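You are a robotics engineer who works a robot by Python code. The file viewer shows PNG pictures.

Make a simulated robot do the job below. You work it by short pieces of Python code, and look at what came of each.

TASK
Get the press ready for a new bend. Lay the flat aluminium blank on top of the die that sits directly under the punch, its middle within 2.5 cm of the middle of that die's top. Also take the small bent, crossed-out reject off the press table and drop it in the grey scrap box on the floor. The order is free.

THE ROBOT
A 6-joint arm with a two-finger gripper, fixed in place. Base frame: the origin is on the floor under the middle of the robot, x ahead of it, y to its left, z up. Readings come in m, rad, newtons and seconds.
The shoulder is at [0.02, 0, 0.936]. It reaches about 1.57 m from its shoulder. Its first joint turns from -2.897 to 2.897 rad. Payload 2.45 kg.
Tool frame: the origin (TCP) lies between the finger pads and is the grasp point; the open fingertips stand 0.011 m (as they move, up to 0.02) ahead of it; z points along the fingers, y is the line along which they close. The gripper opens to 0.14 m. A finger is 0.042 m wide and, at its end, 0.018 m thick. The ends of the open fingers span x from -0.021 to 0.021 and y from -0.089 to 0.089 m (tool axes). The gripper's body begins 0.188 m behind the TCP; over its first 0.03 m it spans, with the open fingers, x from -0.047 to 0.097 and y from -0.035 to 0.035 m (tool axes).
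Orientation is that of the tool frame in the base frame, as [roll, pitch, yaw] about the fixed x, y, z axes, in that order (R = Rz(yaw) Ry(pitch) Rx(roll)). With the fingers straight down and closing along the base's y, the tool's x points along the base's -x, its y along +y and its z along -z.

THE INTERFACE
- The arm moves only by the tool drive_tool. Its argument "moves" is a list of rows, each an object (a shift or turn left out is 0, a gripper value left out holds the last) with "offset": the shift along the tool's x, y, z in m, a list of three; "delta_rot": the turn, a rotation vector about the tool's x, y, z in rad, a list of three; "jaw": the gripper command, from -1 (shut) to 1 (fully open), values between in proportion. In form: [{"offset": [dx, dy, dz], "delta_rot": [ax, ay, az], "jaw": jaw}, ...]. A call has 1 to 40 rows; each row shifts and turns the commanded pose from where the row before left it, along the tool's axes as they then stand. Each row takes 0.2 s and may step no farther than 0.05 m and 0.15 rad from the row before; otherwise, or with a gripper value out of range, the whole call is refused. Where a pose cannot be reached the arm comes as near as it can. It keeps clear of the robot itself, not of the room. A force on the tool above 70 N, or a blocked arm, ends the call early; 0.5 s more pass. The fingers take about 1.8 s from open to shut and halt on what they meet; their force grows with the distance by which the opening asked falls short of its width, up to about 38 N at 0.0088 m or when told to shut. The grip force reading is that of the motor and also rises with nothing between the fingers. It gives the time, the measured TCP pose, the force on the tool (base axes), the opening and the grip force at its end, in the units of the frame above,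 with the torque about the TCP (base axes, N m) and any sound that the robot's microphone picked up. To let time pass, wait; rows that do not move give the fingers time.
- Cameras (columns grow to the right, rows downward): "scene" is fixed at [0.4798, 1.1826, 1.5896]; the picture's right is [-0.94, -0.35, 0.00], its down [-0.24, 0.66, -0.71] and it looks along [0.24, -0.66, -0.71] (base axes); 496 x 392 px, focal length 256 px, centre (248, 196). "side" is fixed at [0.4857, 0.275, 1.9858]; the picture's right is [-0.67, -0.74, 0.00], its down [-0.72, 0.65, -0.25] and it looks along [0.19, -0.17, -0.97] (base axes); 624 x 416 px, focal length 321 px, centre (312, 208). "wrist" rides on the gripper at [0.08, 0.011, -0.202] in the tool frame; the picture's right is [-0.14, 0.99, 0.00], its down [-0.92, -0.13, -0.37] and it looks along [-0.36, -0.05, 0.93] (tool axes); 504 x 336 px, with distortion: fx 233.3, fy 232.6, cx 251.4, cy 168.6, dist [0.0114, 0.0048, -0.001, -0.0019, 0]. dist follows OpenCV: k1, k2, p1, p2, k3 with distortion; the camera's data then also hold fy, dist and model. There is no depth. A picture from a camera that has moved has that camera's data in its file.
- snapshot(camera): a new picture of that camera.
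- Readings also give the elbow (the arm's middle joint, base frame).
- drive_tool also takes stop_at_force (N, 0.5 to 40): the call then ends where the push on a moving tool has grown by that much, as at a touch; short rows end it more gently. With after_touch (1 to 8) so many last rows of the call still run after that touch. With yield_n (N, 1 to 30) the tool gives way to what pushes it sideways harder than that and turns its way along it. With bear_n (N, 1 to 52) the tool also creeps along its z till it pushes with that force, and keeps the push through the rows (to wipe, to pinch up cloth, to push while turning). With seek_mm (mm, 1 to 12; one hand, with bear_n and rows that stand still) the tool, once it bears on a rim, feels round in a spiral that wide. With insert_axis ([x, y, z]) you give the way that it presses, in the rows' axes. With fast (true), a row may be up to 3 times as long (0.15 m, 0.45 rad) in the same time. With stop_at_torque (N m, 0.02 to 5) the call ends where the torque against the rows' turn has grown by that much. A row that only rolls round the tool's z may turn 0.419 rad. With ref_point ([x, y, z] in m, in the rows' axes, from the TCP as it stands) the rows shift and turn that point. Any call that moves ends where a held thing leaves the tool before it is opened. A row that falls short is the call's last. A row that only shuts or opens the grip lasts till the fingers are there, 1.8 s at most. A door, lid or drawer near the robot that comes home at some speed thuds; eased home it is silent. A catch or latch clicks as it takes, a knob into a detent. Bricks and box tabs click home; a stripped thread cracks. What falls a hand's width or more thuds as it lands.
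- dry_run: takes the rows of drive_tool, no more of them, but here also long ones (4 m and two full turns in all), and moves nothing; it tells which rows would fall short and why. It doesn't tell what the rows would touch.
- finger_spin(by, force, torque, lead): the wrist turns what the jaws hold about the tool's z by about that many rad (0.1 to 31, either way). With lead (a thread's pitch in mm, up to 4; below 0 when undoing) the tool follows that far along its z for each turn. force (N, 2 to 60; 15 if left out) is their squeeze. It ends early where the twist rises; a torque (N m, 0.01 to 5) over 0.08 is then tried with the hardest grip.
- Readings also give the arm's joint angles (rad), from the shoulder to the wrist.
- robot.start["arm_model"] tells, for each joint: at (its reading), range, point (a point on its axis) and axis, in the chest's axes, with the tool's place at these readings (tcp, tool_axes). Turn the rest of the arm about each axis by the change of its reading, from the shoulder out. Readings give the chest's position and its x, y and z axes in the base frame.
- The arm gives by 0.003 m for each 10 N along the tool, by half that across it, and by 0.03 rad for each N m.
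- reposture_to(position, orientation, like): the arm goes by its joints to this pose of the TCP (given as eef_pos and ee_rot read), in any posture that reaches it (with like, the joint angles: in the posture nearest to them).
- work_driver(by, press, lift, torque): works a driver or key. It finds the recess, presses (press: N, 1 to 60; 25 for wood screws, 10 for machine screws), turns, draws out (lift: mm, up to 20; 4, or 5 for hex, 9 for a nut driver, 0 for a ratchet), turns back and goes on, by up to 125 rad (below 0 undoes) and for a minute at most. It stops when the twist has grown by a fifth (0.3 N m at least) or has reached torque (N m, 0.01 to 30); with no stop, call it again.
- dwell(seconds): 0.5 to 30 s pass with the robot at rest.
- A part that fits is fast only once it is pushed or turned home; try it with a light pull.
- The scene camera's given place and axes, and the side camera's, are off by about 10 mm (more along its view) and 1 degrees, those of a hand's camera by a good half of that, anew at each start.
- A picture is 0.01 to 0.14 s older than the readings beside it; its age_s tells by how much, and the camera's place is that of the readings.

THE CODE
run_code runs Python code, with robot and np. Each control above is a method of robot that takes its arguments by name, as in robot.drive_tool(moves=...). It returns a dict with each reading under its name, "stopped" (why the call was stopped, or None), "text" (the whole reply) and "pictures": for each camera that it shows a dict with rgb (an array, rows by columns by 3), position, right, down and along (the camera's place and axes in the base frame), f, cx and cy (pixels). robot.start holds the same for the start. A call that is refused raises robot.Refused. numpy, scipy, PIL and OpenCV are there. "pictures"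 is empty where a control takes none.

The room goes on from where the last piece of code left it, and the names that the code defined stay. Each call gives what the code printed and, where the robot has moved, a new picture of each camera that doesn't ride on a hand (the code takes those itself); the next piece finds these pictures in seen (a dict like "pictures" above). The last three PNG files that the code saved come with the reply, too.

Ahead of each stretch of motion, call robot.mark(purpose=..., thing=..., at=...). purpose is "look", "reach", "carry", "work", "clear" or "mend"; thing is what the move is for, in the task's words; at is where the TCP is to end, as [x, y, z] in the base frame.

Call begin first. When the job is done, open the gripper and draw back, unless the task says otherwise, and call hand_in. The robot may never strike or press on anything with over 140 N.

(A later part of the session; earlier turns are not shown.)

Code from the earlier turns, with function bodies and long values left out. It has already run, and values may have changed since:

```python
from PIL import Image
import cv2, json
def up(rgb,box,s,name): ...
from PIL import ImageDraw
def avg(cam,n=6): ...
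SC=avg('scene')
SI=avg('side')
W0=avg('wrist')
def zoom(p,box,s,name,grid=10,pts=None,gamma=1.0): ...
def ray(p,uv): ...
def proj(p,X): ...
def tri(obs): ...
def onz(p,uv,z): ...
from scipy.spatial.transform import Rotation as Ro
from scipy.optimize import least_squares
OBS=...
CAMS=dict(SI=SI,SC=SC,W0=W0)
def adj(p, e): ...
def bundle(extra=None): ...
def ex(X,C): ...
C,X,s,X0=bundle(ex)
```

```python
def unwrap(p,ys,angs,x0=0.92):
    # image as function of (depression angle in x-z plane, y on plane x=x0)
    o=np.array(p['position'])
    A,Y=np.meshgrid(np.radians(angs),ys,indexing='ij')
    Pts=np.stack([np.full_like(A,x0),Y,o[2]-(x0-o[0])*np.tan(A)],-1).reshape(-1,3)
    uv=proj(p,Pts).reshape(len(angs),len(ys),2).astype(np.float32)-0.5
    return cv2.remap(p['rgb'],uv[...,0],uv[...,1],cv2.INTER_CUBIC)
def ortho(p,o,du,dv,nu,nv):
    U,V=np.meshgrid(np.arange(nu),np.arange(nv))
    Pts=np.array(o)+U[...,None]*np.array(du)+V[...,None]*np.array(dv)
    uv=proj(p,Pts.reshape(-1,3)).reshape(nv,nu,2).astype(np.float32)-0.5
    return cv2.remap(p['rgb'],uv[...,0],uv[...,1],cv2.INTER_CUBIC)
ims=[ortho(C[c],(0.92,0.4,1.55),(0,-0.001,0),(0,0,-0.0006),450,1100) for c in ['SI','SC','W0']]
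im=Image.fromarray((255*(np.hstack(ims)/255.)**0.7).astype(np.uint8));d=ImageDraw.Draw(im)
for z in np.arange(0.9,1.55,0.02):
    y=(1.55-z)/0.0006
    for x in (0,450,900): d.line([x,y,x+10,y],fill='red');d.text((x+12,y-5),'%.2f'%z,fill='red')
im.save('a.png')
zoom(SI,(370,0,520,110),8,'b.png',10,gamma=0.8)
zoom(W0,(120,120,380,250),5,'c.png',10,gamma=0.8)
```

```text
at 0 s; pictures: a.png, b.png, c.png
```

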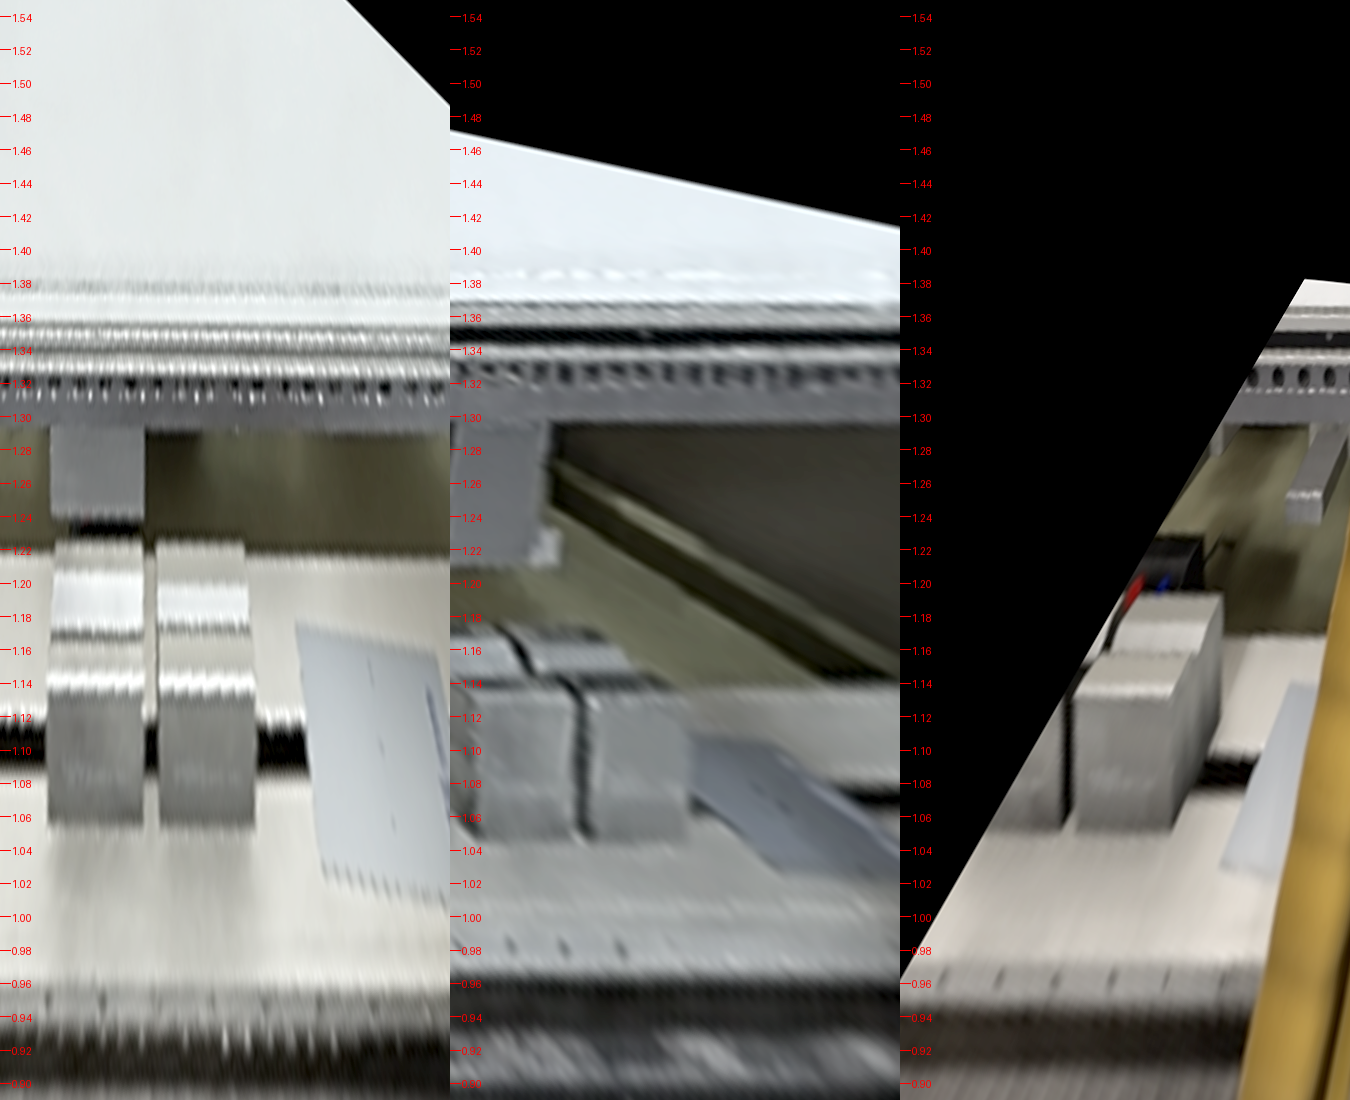

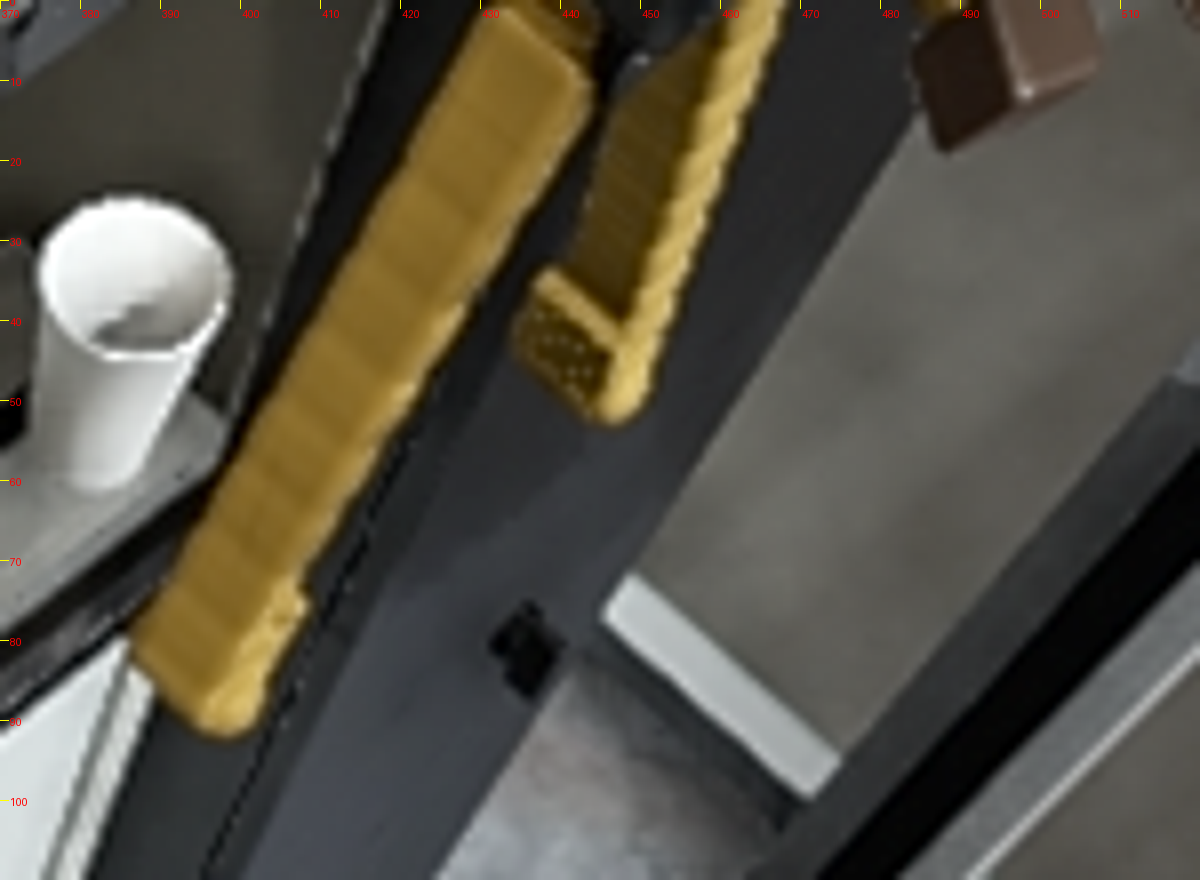

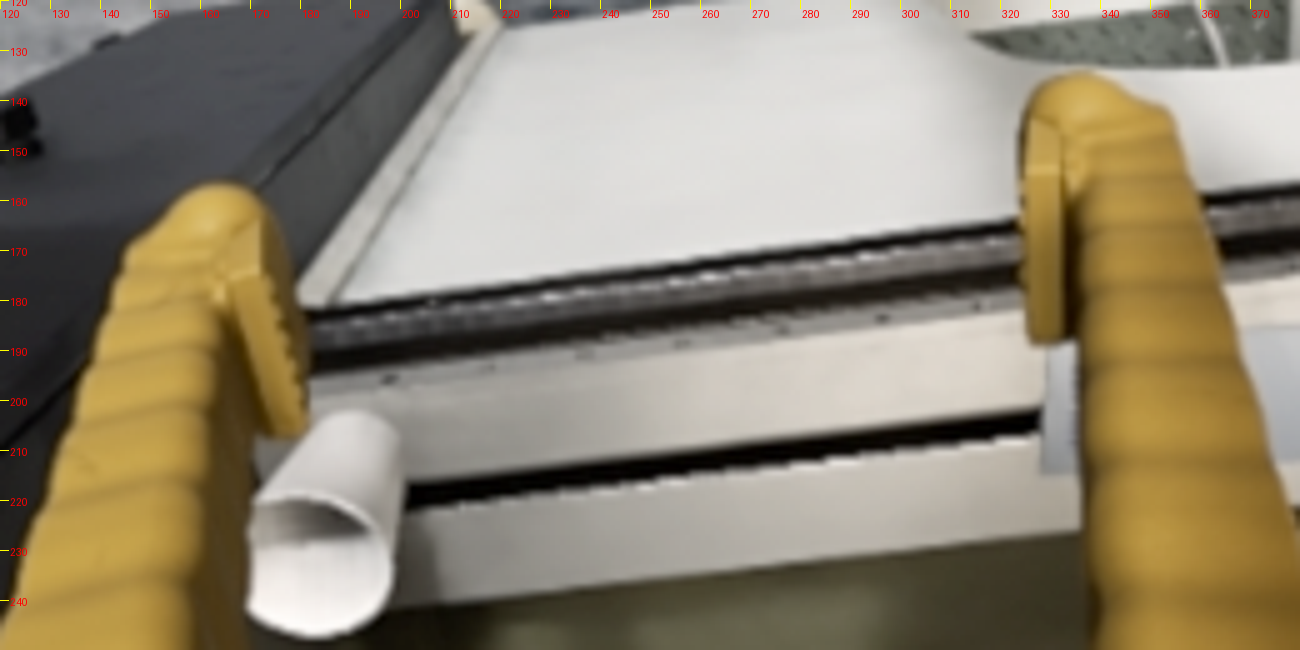

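```python
ims=[ortho(C[c],(0.88,0.3,1.10),(0,-0.001,0),(0,0,-0.0004),450,700) for c in ['SI','SC','W0']]
im=Image.fromarray((255*(np.hstack(ims)/255.)**0.6).astype(np.uint8));d=ImageDraw.Draw(im)
for z in np.arange(0.82,1.1,0.01):
    y=(1.10-z)/0.0004
    for x in (0,450,900): d.line([x,y,x+10,y],fill='red');d.text((x+12,y-5),'%.2f'%z,fill='red')
im.save('a.png')
zoom(SC,(160,60,240,140),12,'b.png',10,gamma=0.55)
print('gauge top L',tri([(C['W0'],np.array((431,249.))),(C['SC'],np.array((219.7,78.5)))]))
print('gauge top R',tri([(C['W0'],np.array((408.5,251.5))),(C['SC'],np.array((221.8,76)))]))
print('gauge bot R',tri([(C['W0'],np.array((403,244.5))),(C['SC'],np.array((222.2,82)))]))
print('blue',tri([(C['W0'],np.array((482,221.))),(C['SC'],np.array((201,116)))]))
AM=robot.start['arm_model'];chest=np.array(robot.start['chest position'])
def fk(q):
    R=np.eye(3);t=np.zeros(3);pts=[]
    for i in range(7):
        a=np.array(AM['axis'][i]);p=np.array(AM['point'][i]);pts.append(R@p+t+chest)
        Ri=Ro.from_rotvec(a*(q[i]-AM['at'][i])).as_matrix()
        t=R@(p-Ri@p)+t;R=R@Ri
    return R@np.array(AM['tcp'])+t+chest,R@np.array(AM['tool_axes']).T,pts
def ik(p,R,q0):
    def f(q):
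        a,b,_=fk(q);return np.r_[a-p,0.3*Ro.from_matrix(b@R.T).as_rotvec(),q[2]]
    return least_squares(f,q0).x
RD=np.diag([-1.,1,-1])
def TR(yaw,tilt): return Ro.from_euler('z',yaw,degrees=True).as_matrix()@Ro.from_euler('y',-tilt,degrees=True).as_matrix()@RD
q=np.array(AM['at'])
for p,y,t in [((.951,0,1.06),40,42),((.935,0,1.06),0,42),((.92,0,1.06),-45,42),((.855,0,1.04),0,42),((.895,.306,1.13),0,42),((.95,.633,1.065),0,42),((.6,.6,.9),0,10),((.55,.6,.2),0,0)]:
    q=ik(np.array(p),TR(y,t),q);pts=fk(q)[2];print(p,q,'elbow',pts[3],'wrist',pts[5])
```

```text
gauge top L (array([1.0246, 0.1026, 1.1455]), [array([-0.1, -0.2]), array([-0.1, -0.1])])
gauge top R (array([1.0327, 0.0603, 1.1398]), [array([0.2, 0.5]), array([0.1, 0.2])])
gauge bot R (array([1.0331, 0.063 , 1.1145]), [array([-0.1, -0.2]), array([-0.1, -0.1])])
blue (array([1.0388, 0.2894, 1.0541]), [array([-0.4, -0.8]), array([-0.4, -0.3])])
(0.951, 0, 1.06) [ 0.1774  0.3729  0.      1.803   0.9499  0.6837 -1.5535] elbow [ 0.3148 -0.0531  1.5712] wrist [ 0.787  -0.1377  1.2978]
(0.935, 0, 1.06) [-0.0002  0.2763 -0.      1.9545 -0.0009  0.1777  0.0009] elbow [ 0.2569 -0.0001  1.5971] wrist [ 0.7209 -0.      1.2978]
(0.92, 0, 1.06) [-0.1997  0.3538 -0.      1.8339 -0.9578  0.7501  1.6471] elbow [0.3016 0.0569 1.5768] wrist [0.7686 0.1514 1.2978]
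(0.855, 0, 1.04) [-0.0003  0.1957 -0.      2.1171 -0.0018  0.0958  0.0018] elbow [ 0.203  -0.0001  1.6141] wrist [ 0.6409 -0.      1.2778]
(0.895, 0.306, 1.13) [-0.4337  0.2622  0.      1.8306 -0.6889  0.4581  0.9674] elbow [0.2265 0.0956 1.6004] wrist [0.6809 0.306  1.3678]
(0.95, 0.633, 1.065) [-0.7239  0.6009 -0.      1.3971 -0.7575  0.701   1.2069] elbow [0.3459 0.2883 1.487 ] wrist [0.7359 0.633  1.3028]
(0.6, 0.6, 0.9) [-0.8523  0.4587  0.      1.8353 -0.1947  0.7416  0.989 ] elbow [0.252  0.2657 1.5431] wrist [0.5444 0.6    1.2151]
(0.55, 0.6, 0.2) [-0.8472  1.3242 -0.      1.7032  0.0008  0.1141  0.8462] elbow [0.4769 0.5173 1.061 ] wrist [0.55 0.6  0.52]
at 0 s; pictures: a.png, b.png
```

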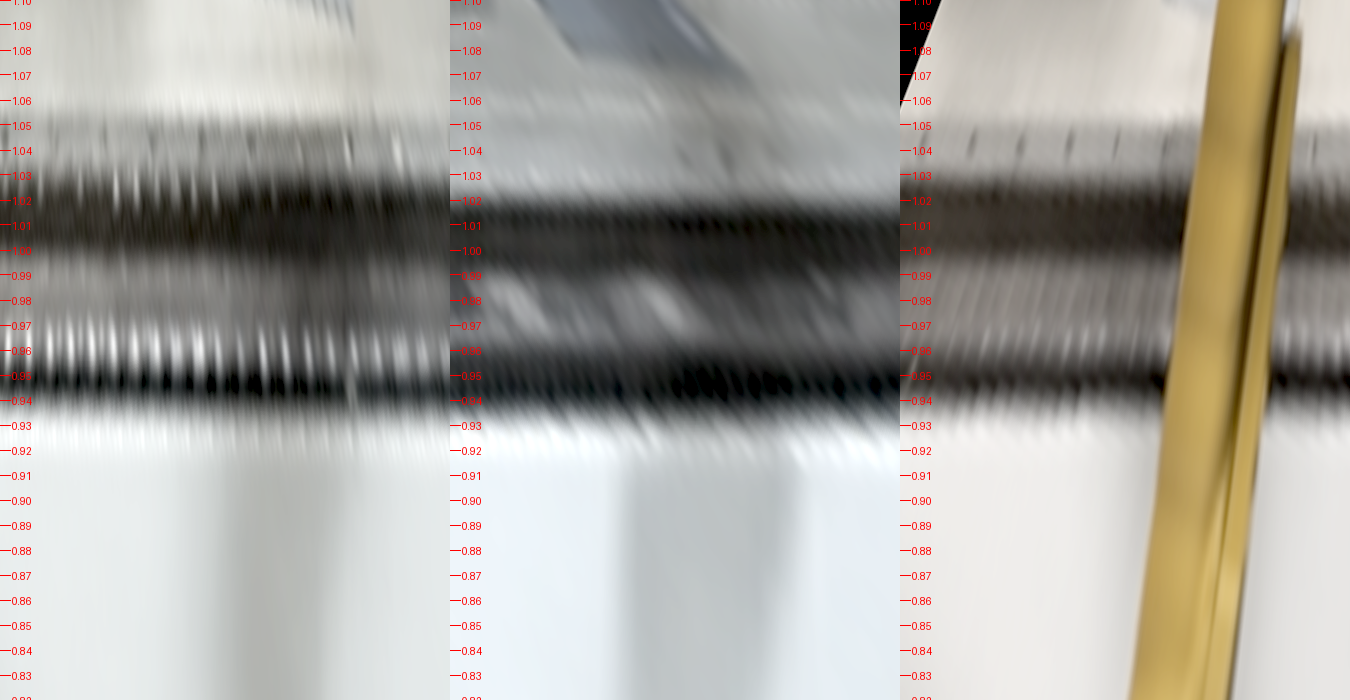

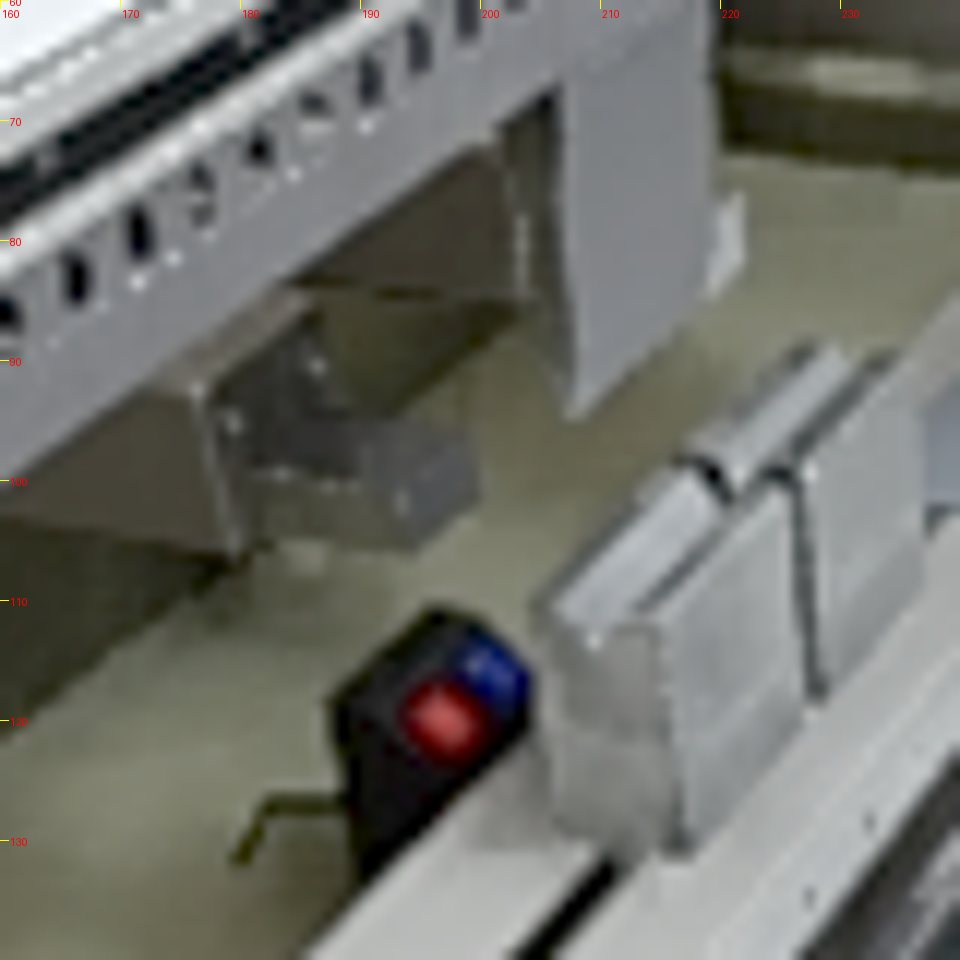

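```python
for uv in [(193,99),(199.5,95.5)]: print('gauge2',onz(C['SC'],uv,1.143))
from scipy.interpolate import CubicSpline,PchipInterpolator
from scipy.spatial.transform import RotationSpline
ST=robot.start
def pose(s=None):
    s=s or ST
    return np.array(s['eef_pos'],float),Ro.from_euler('xyz',s['ee_rot']).as_matrix()
JAW=1.0
def jw(w): return float(np.clip(w/0.07-1,-1,1))
def torows(ps,Rs,js=None):
    rows=[]
    for i in range(1,len(ps)):
        r=dict(offset=(Rs[i-1].T@(ps[i]-ps[i-1])).tolist(),delta_rot=Ro.from_matrix(Rs[i-1].T@Rs[i]).as_rotvec().tolist())
        if js is not None: r['jaw']=float(np.clip(js[i],-1,1))
        rows.append(r)
    return rows
def plan(wps,v=0.04,w=0.11,start=None,ramp=3):
    p0,R0=start or pose()
    ps=[p0]+[np.array(a[0],float) for a in wps];Rs=[R0]+[a[1] for a in wps]
    js=[JAW]
    for a in wps: js.append(a[2] if len(a)>2 and a[2] is not None else js[-1])
    T=[0]
    for i in range(1,len(ps)):
        T.append(T[-1]+max(np.linalg.norm(ps[i]-ps[i-1])/v,Ro.from_matrix(Rs[i-1].T@Rs[i]).magnitude()/w,0.3))
    cp=PchipInterpolator(T,ps);cj=PchipInterpolator(T,js)
    cr=PchipInterpolator(T,[Ro.from_matrix(R0.T@R).as_rotvec() for R in Rs])
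    n=int(np.ceil(T[-1]))+ramp
    while True:
        k=np.arange(n);sp=np.minimum(1,np.minimum(k+1,n-k)/(ramp+1));t=np.r_[0,np.cumsum(sp)]/sp.sum()*T[-1]
        Pn=cp(t);Rn=[R0@Ro.from_rotvec(r).as_matrix() for r in cr(t)]
        rows=torows(Pn,Rn,cj(t) if np.ptp(js)>0 else None)
        if max(np.linalg.norm(r['offset']) for r in rows)<0.0495 and max(np.linalg.norm(r['delta_rot']) for r in rows)<0.148: break
        n+=1
    return rows,Pn,Rn
def go(rows,**kw):
    global ST,JAW
    ST=robot.drive_tool(moves=rows,**kw)
    for r in rows: JAW=r.get('jaw',JAW)
    print(ST['text']);return ST
def show(Pn,Rn,step=2):
    q=np.array(ST['joint angles'])
    for i,(p,R) in enumerate(zip(Pn,Rn)):
        q=ik(p,R,q)
        if i%step==0 or i==len(Pn)-1: pts=fk(q)[2];print(i,p,'q',np.round(q,2),'wrist',pts[5],'elbow',pts[3])
R1=TR(35,35)
pre=np.array([0.957,0.008,1.063])-0.06*R1[:,2]
rows,Pn,Rn=plan([(pre,R1,jw(0.06))])
show(Pn,Rn);print(robot.dry_run(moves=rows)['text'])
```

```text
gauge2 [1.0395 0.3247 1.143 ]
gauge2 [1.03   0.2876 1.143 ]
0 [ 0.7077 -0.2471  1.3488] q [ 0.34  0.19 -0.    1.37  0.    1.58 -0.35] wrist [ 0.708  -0.2473  1.6688] elbow [ 0.1909 -0.0617  1.6145]
2 [ 0.7228 -0.2311  1.3327] q [ 0.33  0.19  0.    1.4   0.03  1.52 -0.37] wrist [ 0.7103 -0.2356  1.6524] elbow [ 0.1889 -0.0579  1.6153]
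4 [ 0.758  -0.1936  1.295 ] q [ 0.29  0.18  0.    1.48  0.09  1.37 -0.44] wrist [ 0.7164 -0.2101  1.6119] elbow [ 0.1878 -0.0508  1.6161]
6 [ 0.7982 -0.1508  1.252 ] q [ 0.25  0.19 -0.    1.56  0.17  1.19 -0.55] wrist [ 0.7254 -0.1841  1.5618] elbow [ 0.1936 -0.0455  1.615 ]
8 [ 0.8384 -0.108   1.209 ] q [ 0.22  0.21  0.    1.64  0.27  1.03 -0.68] wrist [ 0.7374 -0.161   1.508 ] elbow [ 0.2082 -0.0424  1.6113]
10 [ 0.8786 -0.0652  1.1659] q [ 0.19  0.24 -0.    1.7   0.41  0.88 -0.87] wrist [ 0.753  -0.1403  1.4505] elbow [ 0.2322 -0.0408  1.6043]
12 [ 0.9137 -0.0278  1.1283] q [ 0.16  0.29 -0.    1.73  0.56  0.76 -1.07] wrist [ 0.7701 -0.1238  1.3976] elbow [ 0.2611 -0.04    1.5944]
14 [ 0.9288 -0.0117  1.1121] q [ 0.15  0.31  0.    1.75  0.64  0.72 -1.18] wrist [ 0.7785 -0.117   1.3743] elbow [ 0.2757 -0.0396  1.5889]
every row is in reach
at 0 s; pictures: scene, side
```

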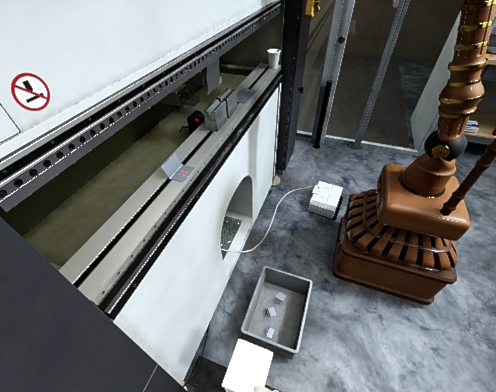

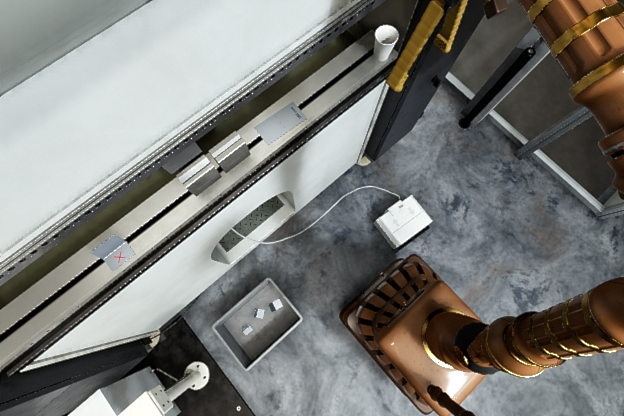

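```python
pre=np.array([0.957,0.008,1.063])-0.07*R1[:,2]
rows,Pn,Rn=plan([(pre,R1,jw(0.06))])
robot.mark(purpose='reach',thing='flat aluminium blank',at=[0.957,0.008,1.063])
go(rows)
W1=avg('wrist',4);SI1=avg('side',4);SC1=avg('scene',4);ST1=ST
zoom(W1,(0,0,504,336),3,'a.png',20)
zoom(SI1,(220,0,500,200),5,'b.png',10)
zoom(SC1,(190,0,350,130),8,'c.png',10)
```

```text
time_s: 3.1
eef_pos: [0.9243, -0.0164, 1.1213]
ee_rot: [-3.136, 0.605, -2.532]
ft_force: [-0.4, 0.4, 1.3]
ft_torque: [-0.01, -0.01, 0.01]
grip_width: 0.0613
gripper_force: 0.1
joint angles: [0.157, 0.297, 0.0, 1.745, 0.623, 0.733, -1.159]
elbow: [0.2672, -0.0375, 1.5904]
joints allow a turn about the tool's z of: [4.189, -1.745]
chest position: [-0.0002, -0.0002, 0.9365]
chest axes: [[1.0, -0.0002, -0.0001], [0.0002, 1.0, 0.0], [0.0001, 0.0, 1.0]]
at 3 s; pictures: scene, side, a.png, b.png, c.png
```

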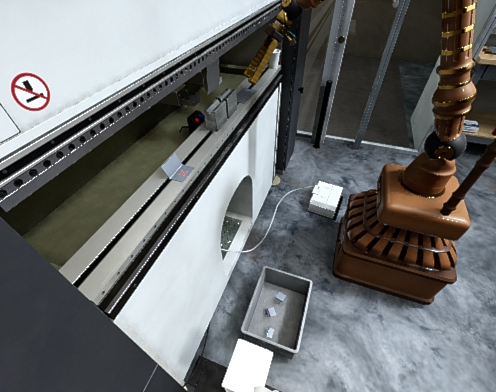

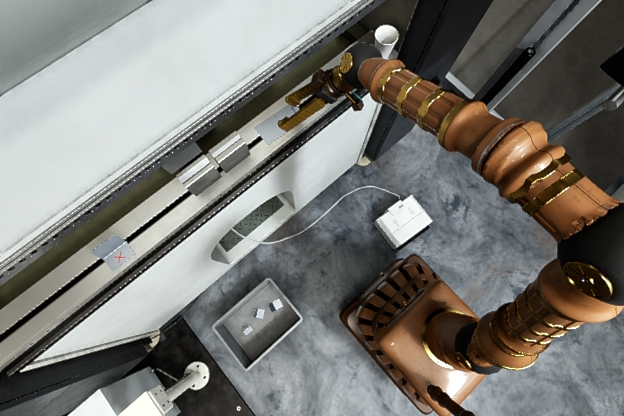

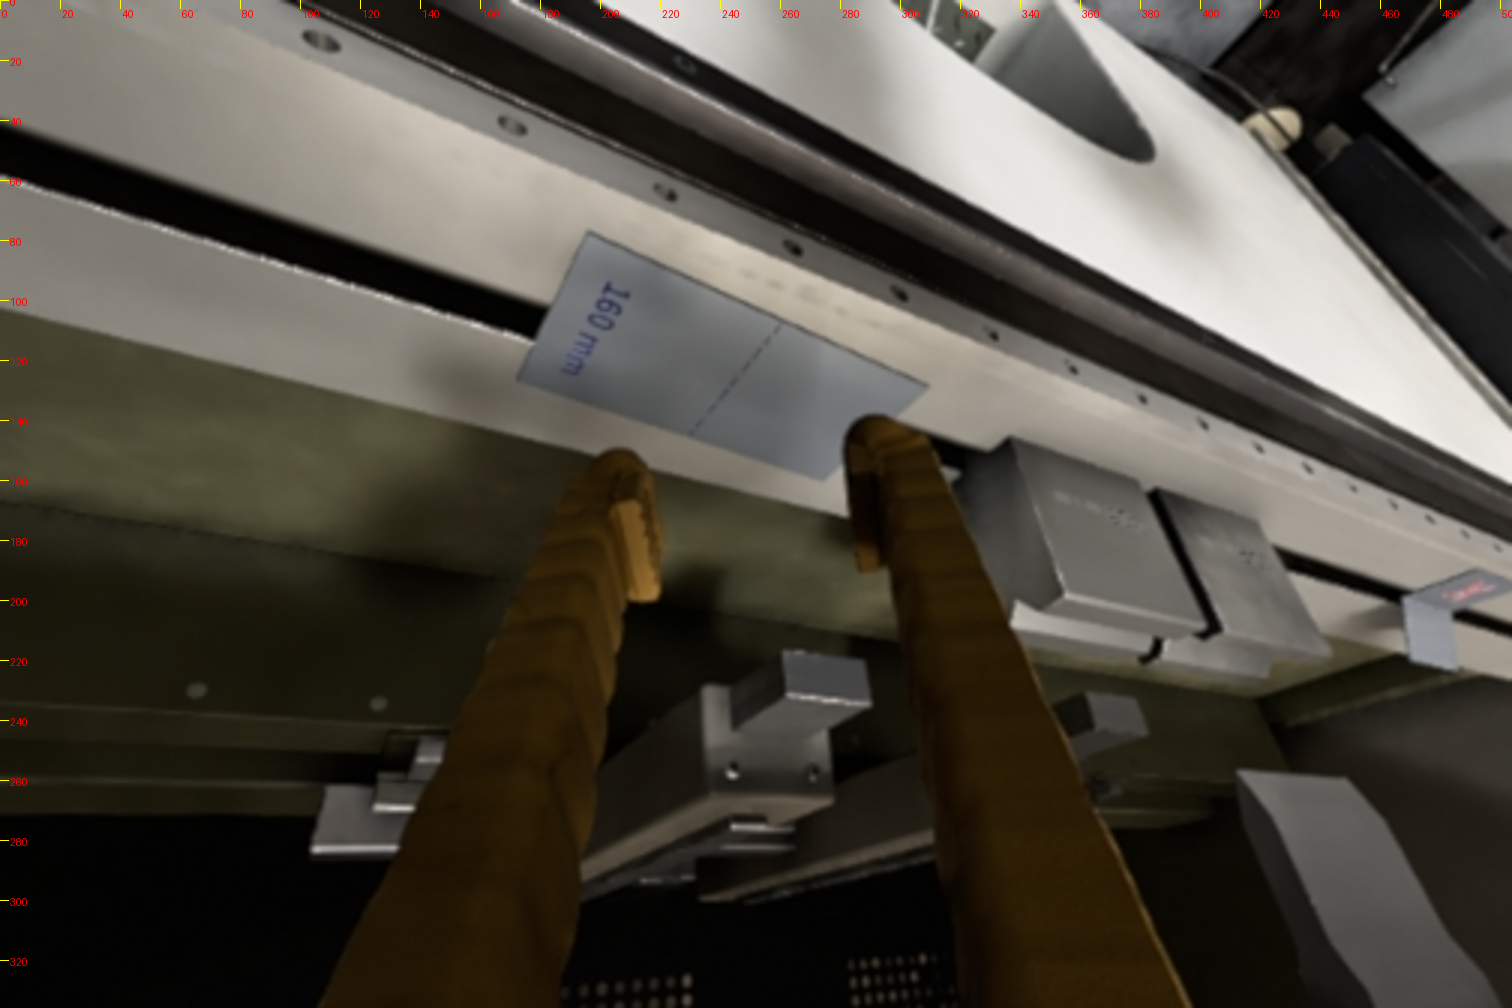

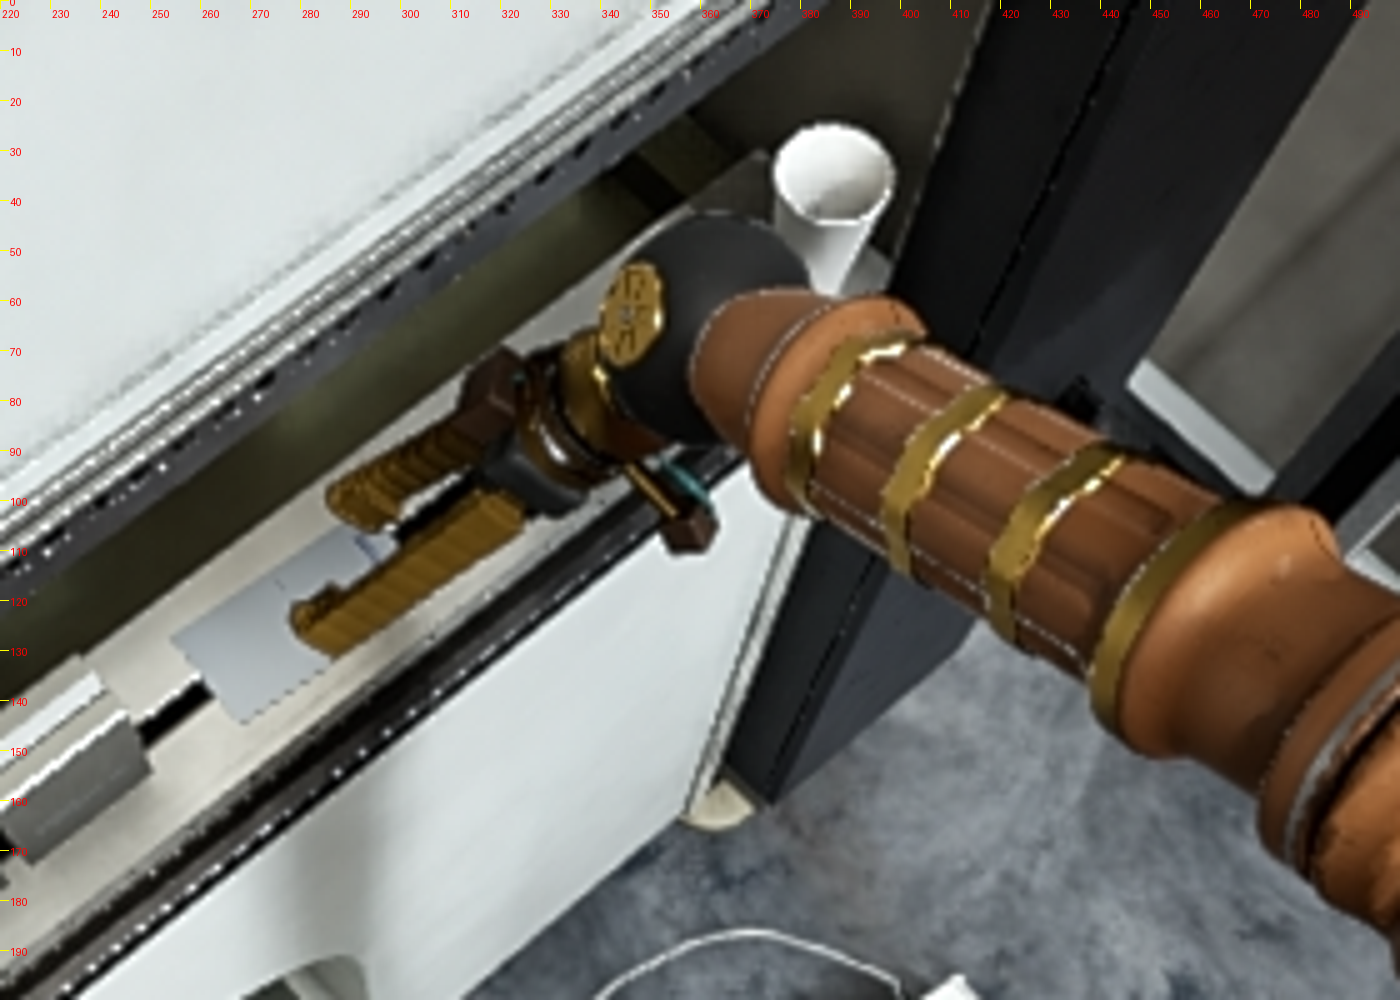

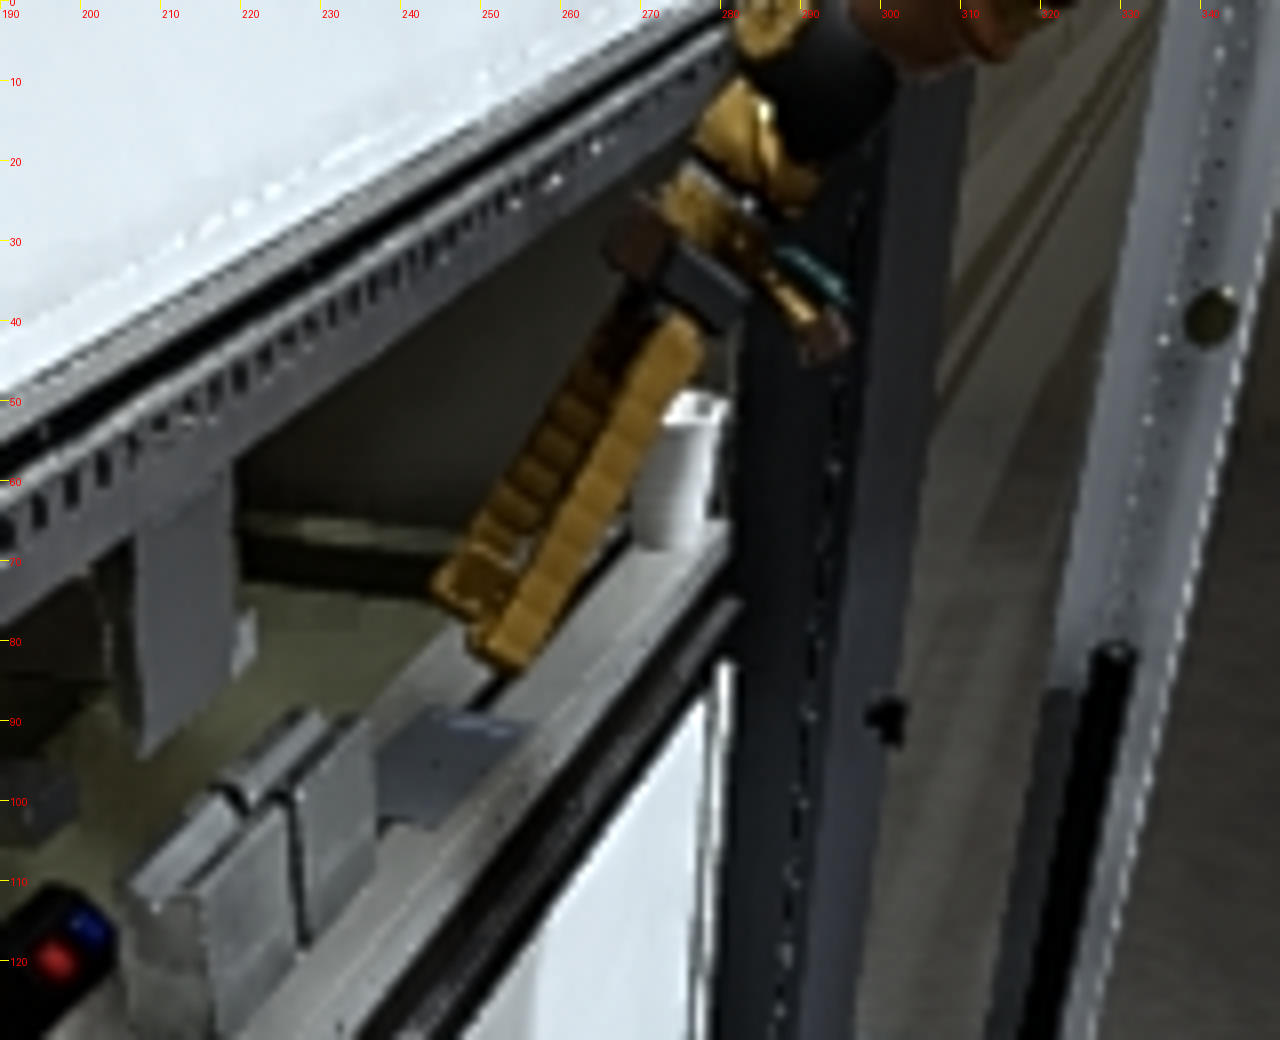

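```python
CAMS['W1']=W1
new={'bNR':(588,231.5),'bFR':(516,380),'bNL':(930,385.5),'bFL':(823,482),'d2bNR':(1011,436),'d2bNL':(1139,481),'d2NR':(1064,597),'d2NL':(1208,631),'d1bNR':(1155,487),'d1bNL':(1256,521),'d1NL':(1333,655),'d1NR':(1225,633),'pR':(1237,770),'pL':(1346,778),'rBR':(1403,598),'rNR':(1478,569),'rTR':(1409,661),'rTL':(1459,670),'rX':(1468,590)}
for k,v in new.items(): OBS[k]['W1']=(v[0]/3,v[1]/3)
OBS['g1TR']=dict(W0=(408.5,251.5),W1=(784/3,696/3),SC=(221.8,76))
OBS['g1TL']=dict(W0=(431,249),W1=(871/3,704/3))
OBS['g2TL']=dict(SC=(193,99.5),W1=(1147/3,735/3))
OBS['g2TR']=dict(SC=(199.5,95.5),W1=(1096/3,729/3))
def ex2(X,C):
    L=lambda a,b:np.linalg.norm(X[a]-X[b])
    return np.r_[ex(X,C),(L('bNR','bNL')-.16)/.001,(L('bFR','bFL')-.16)/.001]
C,X,s,X0=bundle(ex2);E=s.x[:18].reshape(3,6)
print(E,s.cost)
for n in X: print(n,X[n],[(c,*np.round(proj(C[c],X[n])-uv,1).tolist()) for c,uv in OBS[n].items()])
bc=np.mean([X[n] for n in ['bNR','bNL','bFR','bFL']],0);d=X['bNL']+X['bFL']-X['bNR']-X['bFR'];print(bc,np.degrees(np.arctan2(d[1],d[0])))
print('front edge',[onz(C['W1'],(u/3,v/3),bc[2]-.002) for u,v in [(300,58),(650,205),(985,345)]])
print('back edge',[onz(C['W1'],(u/3,v/3),bc[2]-.002) for u,v in [(0,307),(500,429),(800,505)]])
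```

```text
[[-0.0023  0.0024 -0.0129 -0.0041 -0.0018  0.002 ]
 [ 0.0042 -0.0134  0.0129 -0.0042  0.0016  0.0136]
 [-0.0045 -0.002  -0.0031 -0.0003 -0.0001 -0.0064]] 34.60933100277377
bFR [ 0.9906 -0.0854  1.0333] [('SI', 0.4, -0.2), ('SC', -0.3, 0.2), ('W0', -0.0, -0.0), ('W1', 0.1, 0.0)]
bNR [ 0.9111 -0.0796  1.0326] [('SI', 0.3, -0.6), ('SC', 0.2, 0.3), ('W1', -0.0, -0.0)]
bNL [0.922  0.0793 1.0325] [('SI', -0.5, 0.4), ('SC', -0.0, -0.1), ('W0', -0.0, -0.2), ('W1', -0.0, 0.1)]
bFL [1.0021 0.0742 1.0334] [('SI', -0.1, -0.2), ('W0', -0.0, 0.1), ('W1', 0.1, -0.2)]
d2bNR [0.9341 0.1411 1.0324] [('SI', -0.0, 0.2), ('W0', 0.2, -0.5), ('SC', 0.1, -0.2), ('W1', -0.4, 0.1)]
d2bNL [0.9338 0.2393 1.0332] [('SI', -0.4, 0.3), ('W0', -0.1, -0.2), ('SC', 0.4, -0.2), ('W1', -0.2, 0.1)]
d2NR [0.9346 0.1408 1.1203] [('SI', -0.3, -0.6), ('W0', 0.0, 1.0), ('SC', 0.7, -0.0), ('W1', 0.2, -0.4)]
d2NL [0.933  0.2398 1.1206] [('SI', -0.3, -0.2), ('W0', 0.1, 0.5), ('SC', 0.3, -0.5), ('W1', 0.1, -1.6)]
d2FR [0.9814 0.1401 1.1214] [('SI', 0.2, 0.4), ('W0', -0.0, 0.0), ('SC', -1.2, -0.4)]
d2FL [0.9815 0.2394 1.1209] [('SI', 0.2, 0.1), ('SC', -0.3, -0.1)]
d1bNR [0.9348 0.2556 1.0326] [('SI', -0.2, -0.0), ('W0', -0.2, -0.5), ('W1', 0.0, 0.3)]
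d1bNL [0.9344 0.3539 1.0323] [('SI', -0.1, 0.2), ('SC', 0.4, 0.0), ('W1', -0.1, 0.2)]
d1NR [0.9344 0.2555 1.1211] [('SI', -0.3, -0.4), ('SC', 0.2, -0.0), ('W1', 0.1, -0.2)]
d1NL [0.9336 0.3553 1.12  ] [('SI', -0.4, -0.3), ('SC', 0.1, -0.3), ('W1', 0.1, -0.3)]
d1FR [0.9829 0.2554 1.1197] [('SI', 0.1, 0.1), ('SC', -0.2, -0.1)]
d1FL [0.9827 0.3547 1.118 ] [('SI', 0.1, 0.1), ('SC', -0.2, -0.1)]
pR [0.9565 0.2547 1.1816] [('SI', 0.2, -0.0), ('SC', -0.3, 0.2), ('W1', 0.0, 0.1)]
pL [0.9577 0.3553 1.1804] [('SI', 0.4, 0.1), ('SC', -0.6, 0.1), ('W1', 0.0, 0.1)]
rTL [0.9756 0.6714 1.0788] [('SI', 0.1, 0.3), ('SC', 0.2, 0.2), ('W1', -0.2, 0.5)]
rTR [0.9764 0.5927 1.0785] [('SI', 0.0, -0.1), ('SC', -0.3, -0.2), ('W1', 0.1, -0.3)]
rBL [0.9573 0.6712 1.0329] [('SI', 0.1, 0.1), ('SC', -0.1, -0.1)]
rBR [0.9576 0.592  1.0344] [('SI', -0.0, -0.1), ('SC', 0.2, 0.2), ('W1', -0.0, 0.1)]
rNL [0.9095 0.6715 1.0316] [('SI', -0.1, -0.0), ('SC', 0.1, -0.0)]
rNR [0.9089 0.5924 1.0325] [('SI', -0.1, -0.2), ('SC', -0.1, 0.0), ('W1', 0.1, -0.1)]
rX [0.9306 0.6328 1.0332] [('SI', 0.2, 0.1), ('SC', 0.0, 0.2), ('W1', -0.0, 0.2)]
xFR [0.6978 0.3994 0.1792] [('SI', -0.1, -1.3), ('SC', 0.0, 0.2), ('W0', 0.1, -0.4)]
xNR [0.4088 0.3949 0.1811] [('SI', 0.9, 0.3), ('SC', -0.0, 0.0), ('W0', 0.2, 0.6)]
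xNL [0.407  0.7789 0.167 ] [('SI', 0.4, 0.6), ('SC', -1.0, -0.1)]
xFL [0.6934 0.7889 0.1838] [('SI', -0.9, 0.0), ('SC', 0.3, -0.1), ('W0', -0.2, -0.0)]
cup [ 0.9295 -0.4335  1.1247] [('SI', -0.0, 0.7), ('SC', 0.1, 0.0), ('W0', -0.1, 0.4)]
s2 [0.5914 0.581  0.0188] [('SI', -0.0, -0.1), ('SC', 0.1, 0.0), ('W0', 0.1, 0.0)]
s3 [0.567  0.6886 0.0178] [('SI', 0.1, -0.3), ('SC', -0.2, 0.0), ('W0', 0.1, -0.3)]
g1TR [1.0382 0.06   1.1383] [('W0', -0.4, 0.0), ('W1', 0.2, 0.2), ('SC', -0.0, 0.3)]
g1TL [1.0377 0.1099 1.1376] [('W0', 0.2, -0.2), ('W1', -0.2, 0.0)]
g2TL [1.0397 0.3287 1.1379] [('SC', 0.3, 1.0), ('W1', -0.1, 0.3)]
g2TR [1.0383 0.2791 1.1376] [('SC', 0.0, 0.0), ('W1', -0.0, 0.0)]
[ 0.9565 -0.0029  1.033 ] 85.9772442697657
front edge [array([ 0.8945, -0.1627,  1.031 ]), array([ 0.8939, -0.0642,  1.031 ]), array([0.8938, 0.086 , 1.031 ])]
back edge [array([ 1.0288, -0.2498,  1.031 ]), array([ 1.0275, -0.0846,  1.031 ]), array([1.029 , 0.0764, 1.031 ])]
at 3 s; pictures: none, as the robot has not moved
```

```python
robot.mark(purpose='reach',thing='flat aluminium blank',at=[0.962,0.0125,1.057])
rows,Pn,Rn=plan([((0.962,0.0125,1.070),R1)],v=0.025,ramp=2)
go(rows)
p,R=pose()
go([dict(offset=(R.T@np.array([0,0,-0.0015])).tolist()) for i in range(15)],stop_at_force=4)
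W2=avg('wrist',3)
zoom(W2,(100,60,404,260),4,'a.png',20)
```

```text
time_s: 4.6
eef_pos: [0.9634, 0.0141, 1.0694]
ee_rot: [3.14, 0.616, -2.527]
ft_force: [0.0, -0.2, 0.6]
ft_torque: [0.03, -0.02, -0.02]
grip_width: 0.0613
gripper_force: 0.0
joint angles: [0.117, 0.372, 0.0, 1.735, 0.677, 0.668, -1.196]
elbow: [0.3192, -0.035, 1.5699]
joints allow a turn about the tool's z of: [4.189, -1.745]
chest position: [-0.0002, -0.0002, 0.9365]
chest axes: [[1.0, -0.0002, -0.0001], [0.0002, 1.0, 0.0], [0.0001, 0.0, 1.0]]
time_s: 7.5
eef_pos: [0.9622, 0.0136, 1.0548]
ee_rot: [-3.141, 0.619, -2.525]
ft_force: [-0.4, 0.0, 2.3]
ft_torque: [-0.01, 0.01, 0.01]
grip_width: 0.0596
gripper_force: 0.0
joint angles: [0.119, 0.38, 0.0, 1.751, 0.7, 0.648, -1.225]
elbow: [0.3243, -0.0385, 1.5689]
joints allow a turn about the tool's z of: [4.189, -1.745]
chest position: [-0.0002, -0.0002, 0.9365]
chest axes: [[1.0, -0.0002, -0.0001], [0.0002, 1.0, 0.0], [0.0001, 0.0, 1.0]]
stopped in row 12: the force on the tool changed by as much as was asked; the commanded pose now lies on the row's line, as far along as the tool got
at 7 s; pictures: scene, side, a.png
```

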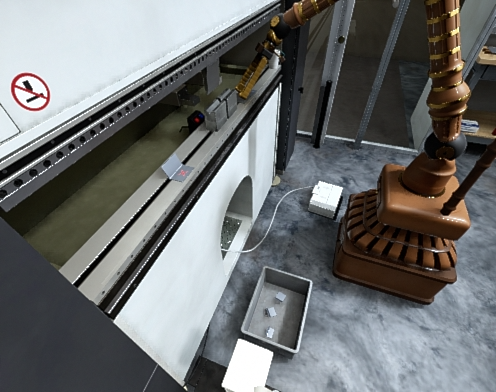

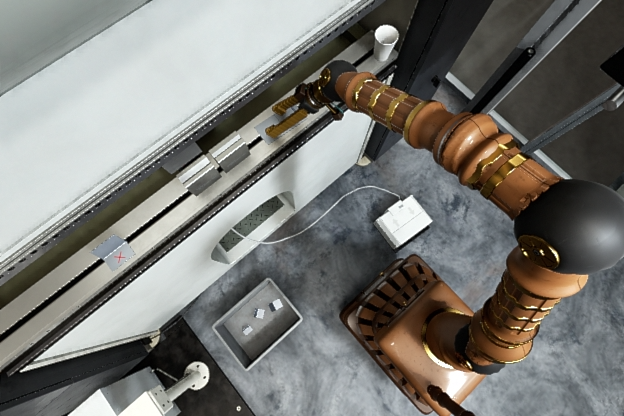

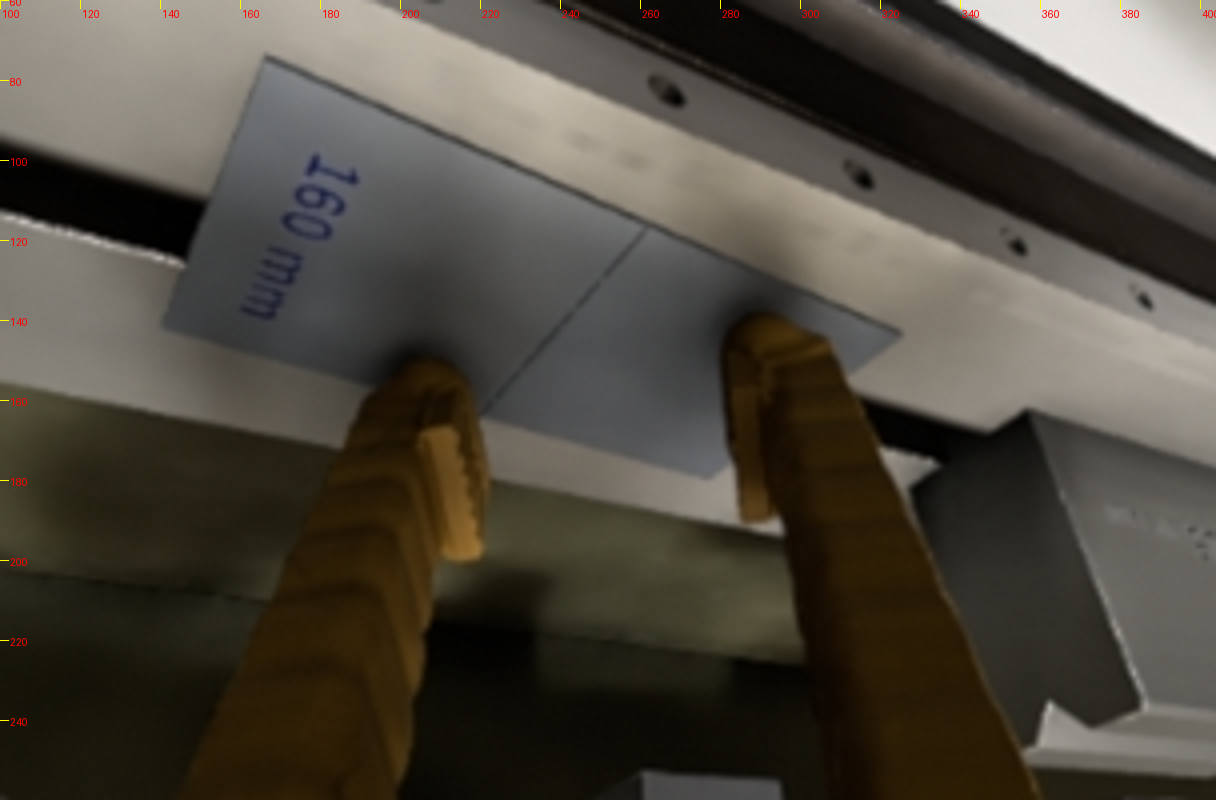

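```python
p,R=pose()
bc=np.array([0.9565,-0.003,p[2]]);bc2=np.array([0.920,0.010,p[2]])
n=24;k=np.arange(n);sp=np.minimum(1,np.minimum(k+1,n-k)/3);t=np.r_[0,np.cumsum(sp)]/sp.sum()
Ps=[];Rs=[]
for a in t:
    Rz=Ro.from_euler('z',-86*a,degrees=True).as_matrix()
    Ps.append(bc+(bc2-bc)*a+Rz@(p-bc));Rs.append(Rz@R)
dn=R.T@np.array([0,0,-1.])
rows=[dict(offset=(dn*0.001).tolist()),dict(offset=[0,0,0])]+torows(Ps,Rs)
show(Ps,Rs,3);dr=robot.dry_run(moves=rows)['text'];print(dr)
assert 'every row is in reach' in dr
robot.mark(purpose='work',thing='flat aluminium blank',at=Ps[-1].tolist())
go(rows,bear_n=8,insert_axis=dn.tolist())
W3=avg('wrist',3);SI3=avg('side',3)
zoom(W3,(0,0,504,336),3,'a.png',20)
zoom(SI3,(220,70,360,200),7,'b.png',10)
```

```text
0 [0.9622 0.0136 1.0548] q [ 0.12  0.38 -0.    1.75  0.7   0.64 -1.23] wrist [ 0.8106 -0.0936  1.3154] elbow [ 0.3232 -0.0361  1.5684]
3 [0.9611 0.0139 1.0548] q [ 0.09  0.36  0.    1.79  0.64  0.55 -1.05] wrist [ 0.7963 -0.0718  1.3154] elbow [ 0.3109 -0.027   1.5746]
6 [0.9591 0.0137 1.0548] q [ 0.05  0.34 -0.    1.82  0.46  0.43 -0.69] wrist [ 0.7804 -0.0367  1.3154] elbow [ 0.297  -0.0135  1.5812]
9 [0.9567 0.013  1.0548] q [-0.    0.33 -0.    1.84  0.11  0.36 -0.17] wrist [ 0.7715 -0.      1.3154] elbow [ 0.2894 -0.0001  1.5845]
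12 [0.9537 0.0118 1.0548] q [-0.05  0.32 -0.    1.84 -0.29  0.38  0.42] wrist [0.7698 0.0367 1.3154] elbow [0.2884 0.0131 1.5848]
15 [0.9501 0.0102 1.0548] q [-0.1   0.33 -0.    1.83 -0.57  0.47  0.88] wrist [0.775  0.072  1.3154] elbow [0.2938 0.0261 1.5821]
18 [0.9458 0.0085 1.0548] q [-0.14  0.35  0.    1.8  -0.7   0.6   1.19] wrist [0.7869 0.1046 1.3154] elbow [0.305  0.0388 1.5766]
21 [0.9407 0.0066 1.0548] q [-0.17  0.38 -0.    1.75 -0.74  0.75  1.41] wrist [0.8047 0.133  1.3154] elbow [0.3209 0.051  1.5684]
24 [0.937  0.0055 1.0548] q [-0.18  0.4   0.    1.72 -0.75  0.85  1.53] wrist [0.8194 0.1492 1.3154] elbow [0.3336 0.0585 1.5616]
every row is in reach
time_s: 13.0
eef_pos: [0.9375, 0.0063, 1.0551]
ee_rot: [-3.14, 0.616, 2.262]
ft_force: [-0.1, -1.3, 9.2]
ft_torque: [-0.02, 0.0, 0.07]
grip_width: 0.0599
gripper_force: 0.4
joint angles: [-0.183, 0.401, 0.0, 1.716, -0.742, 0.846, 1.52]
elbow: [0.3305, 0.0571, 1.5631]
joints allow a turn about the tool's z of: [1.396, -4.538]
chest position: [-0.0002, -0.0002, 0.9365]
chest axes: [[1.0, -0.0002, -0.0001], [0.0002, 1.0, -0.0001], [0.0001, 0.0001, 1.0]]
at 13 s; pictures: scene, side, a.png, b.png
```

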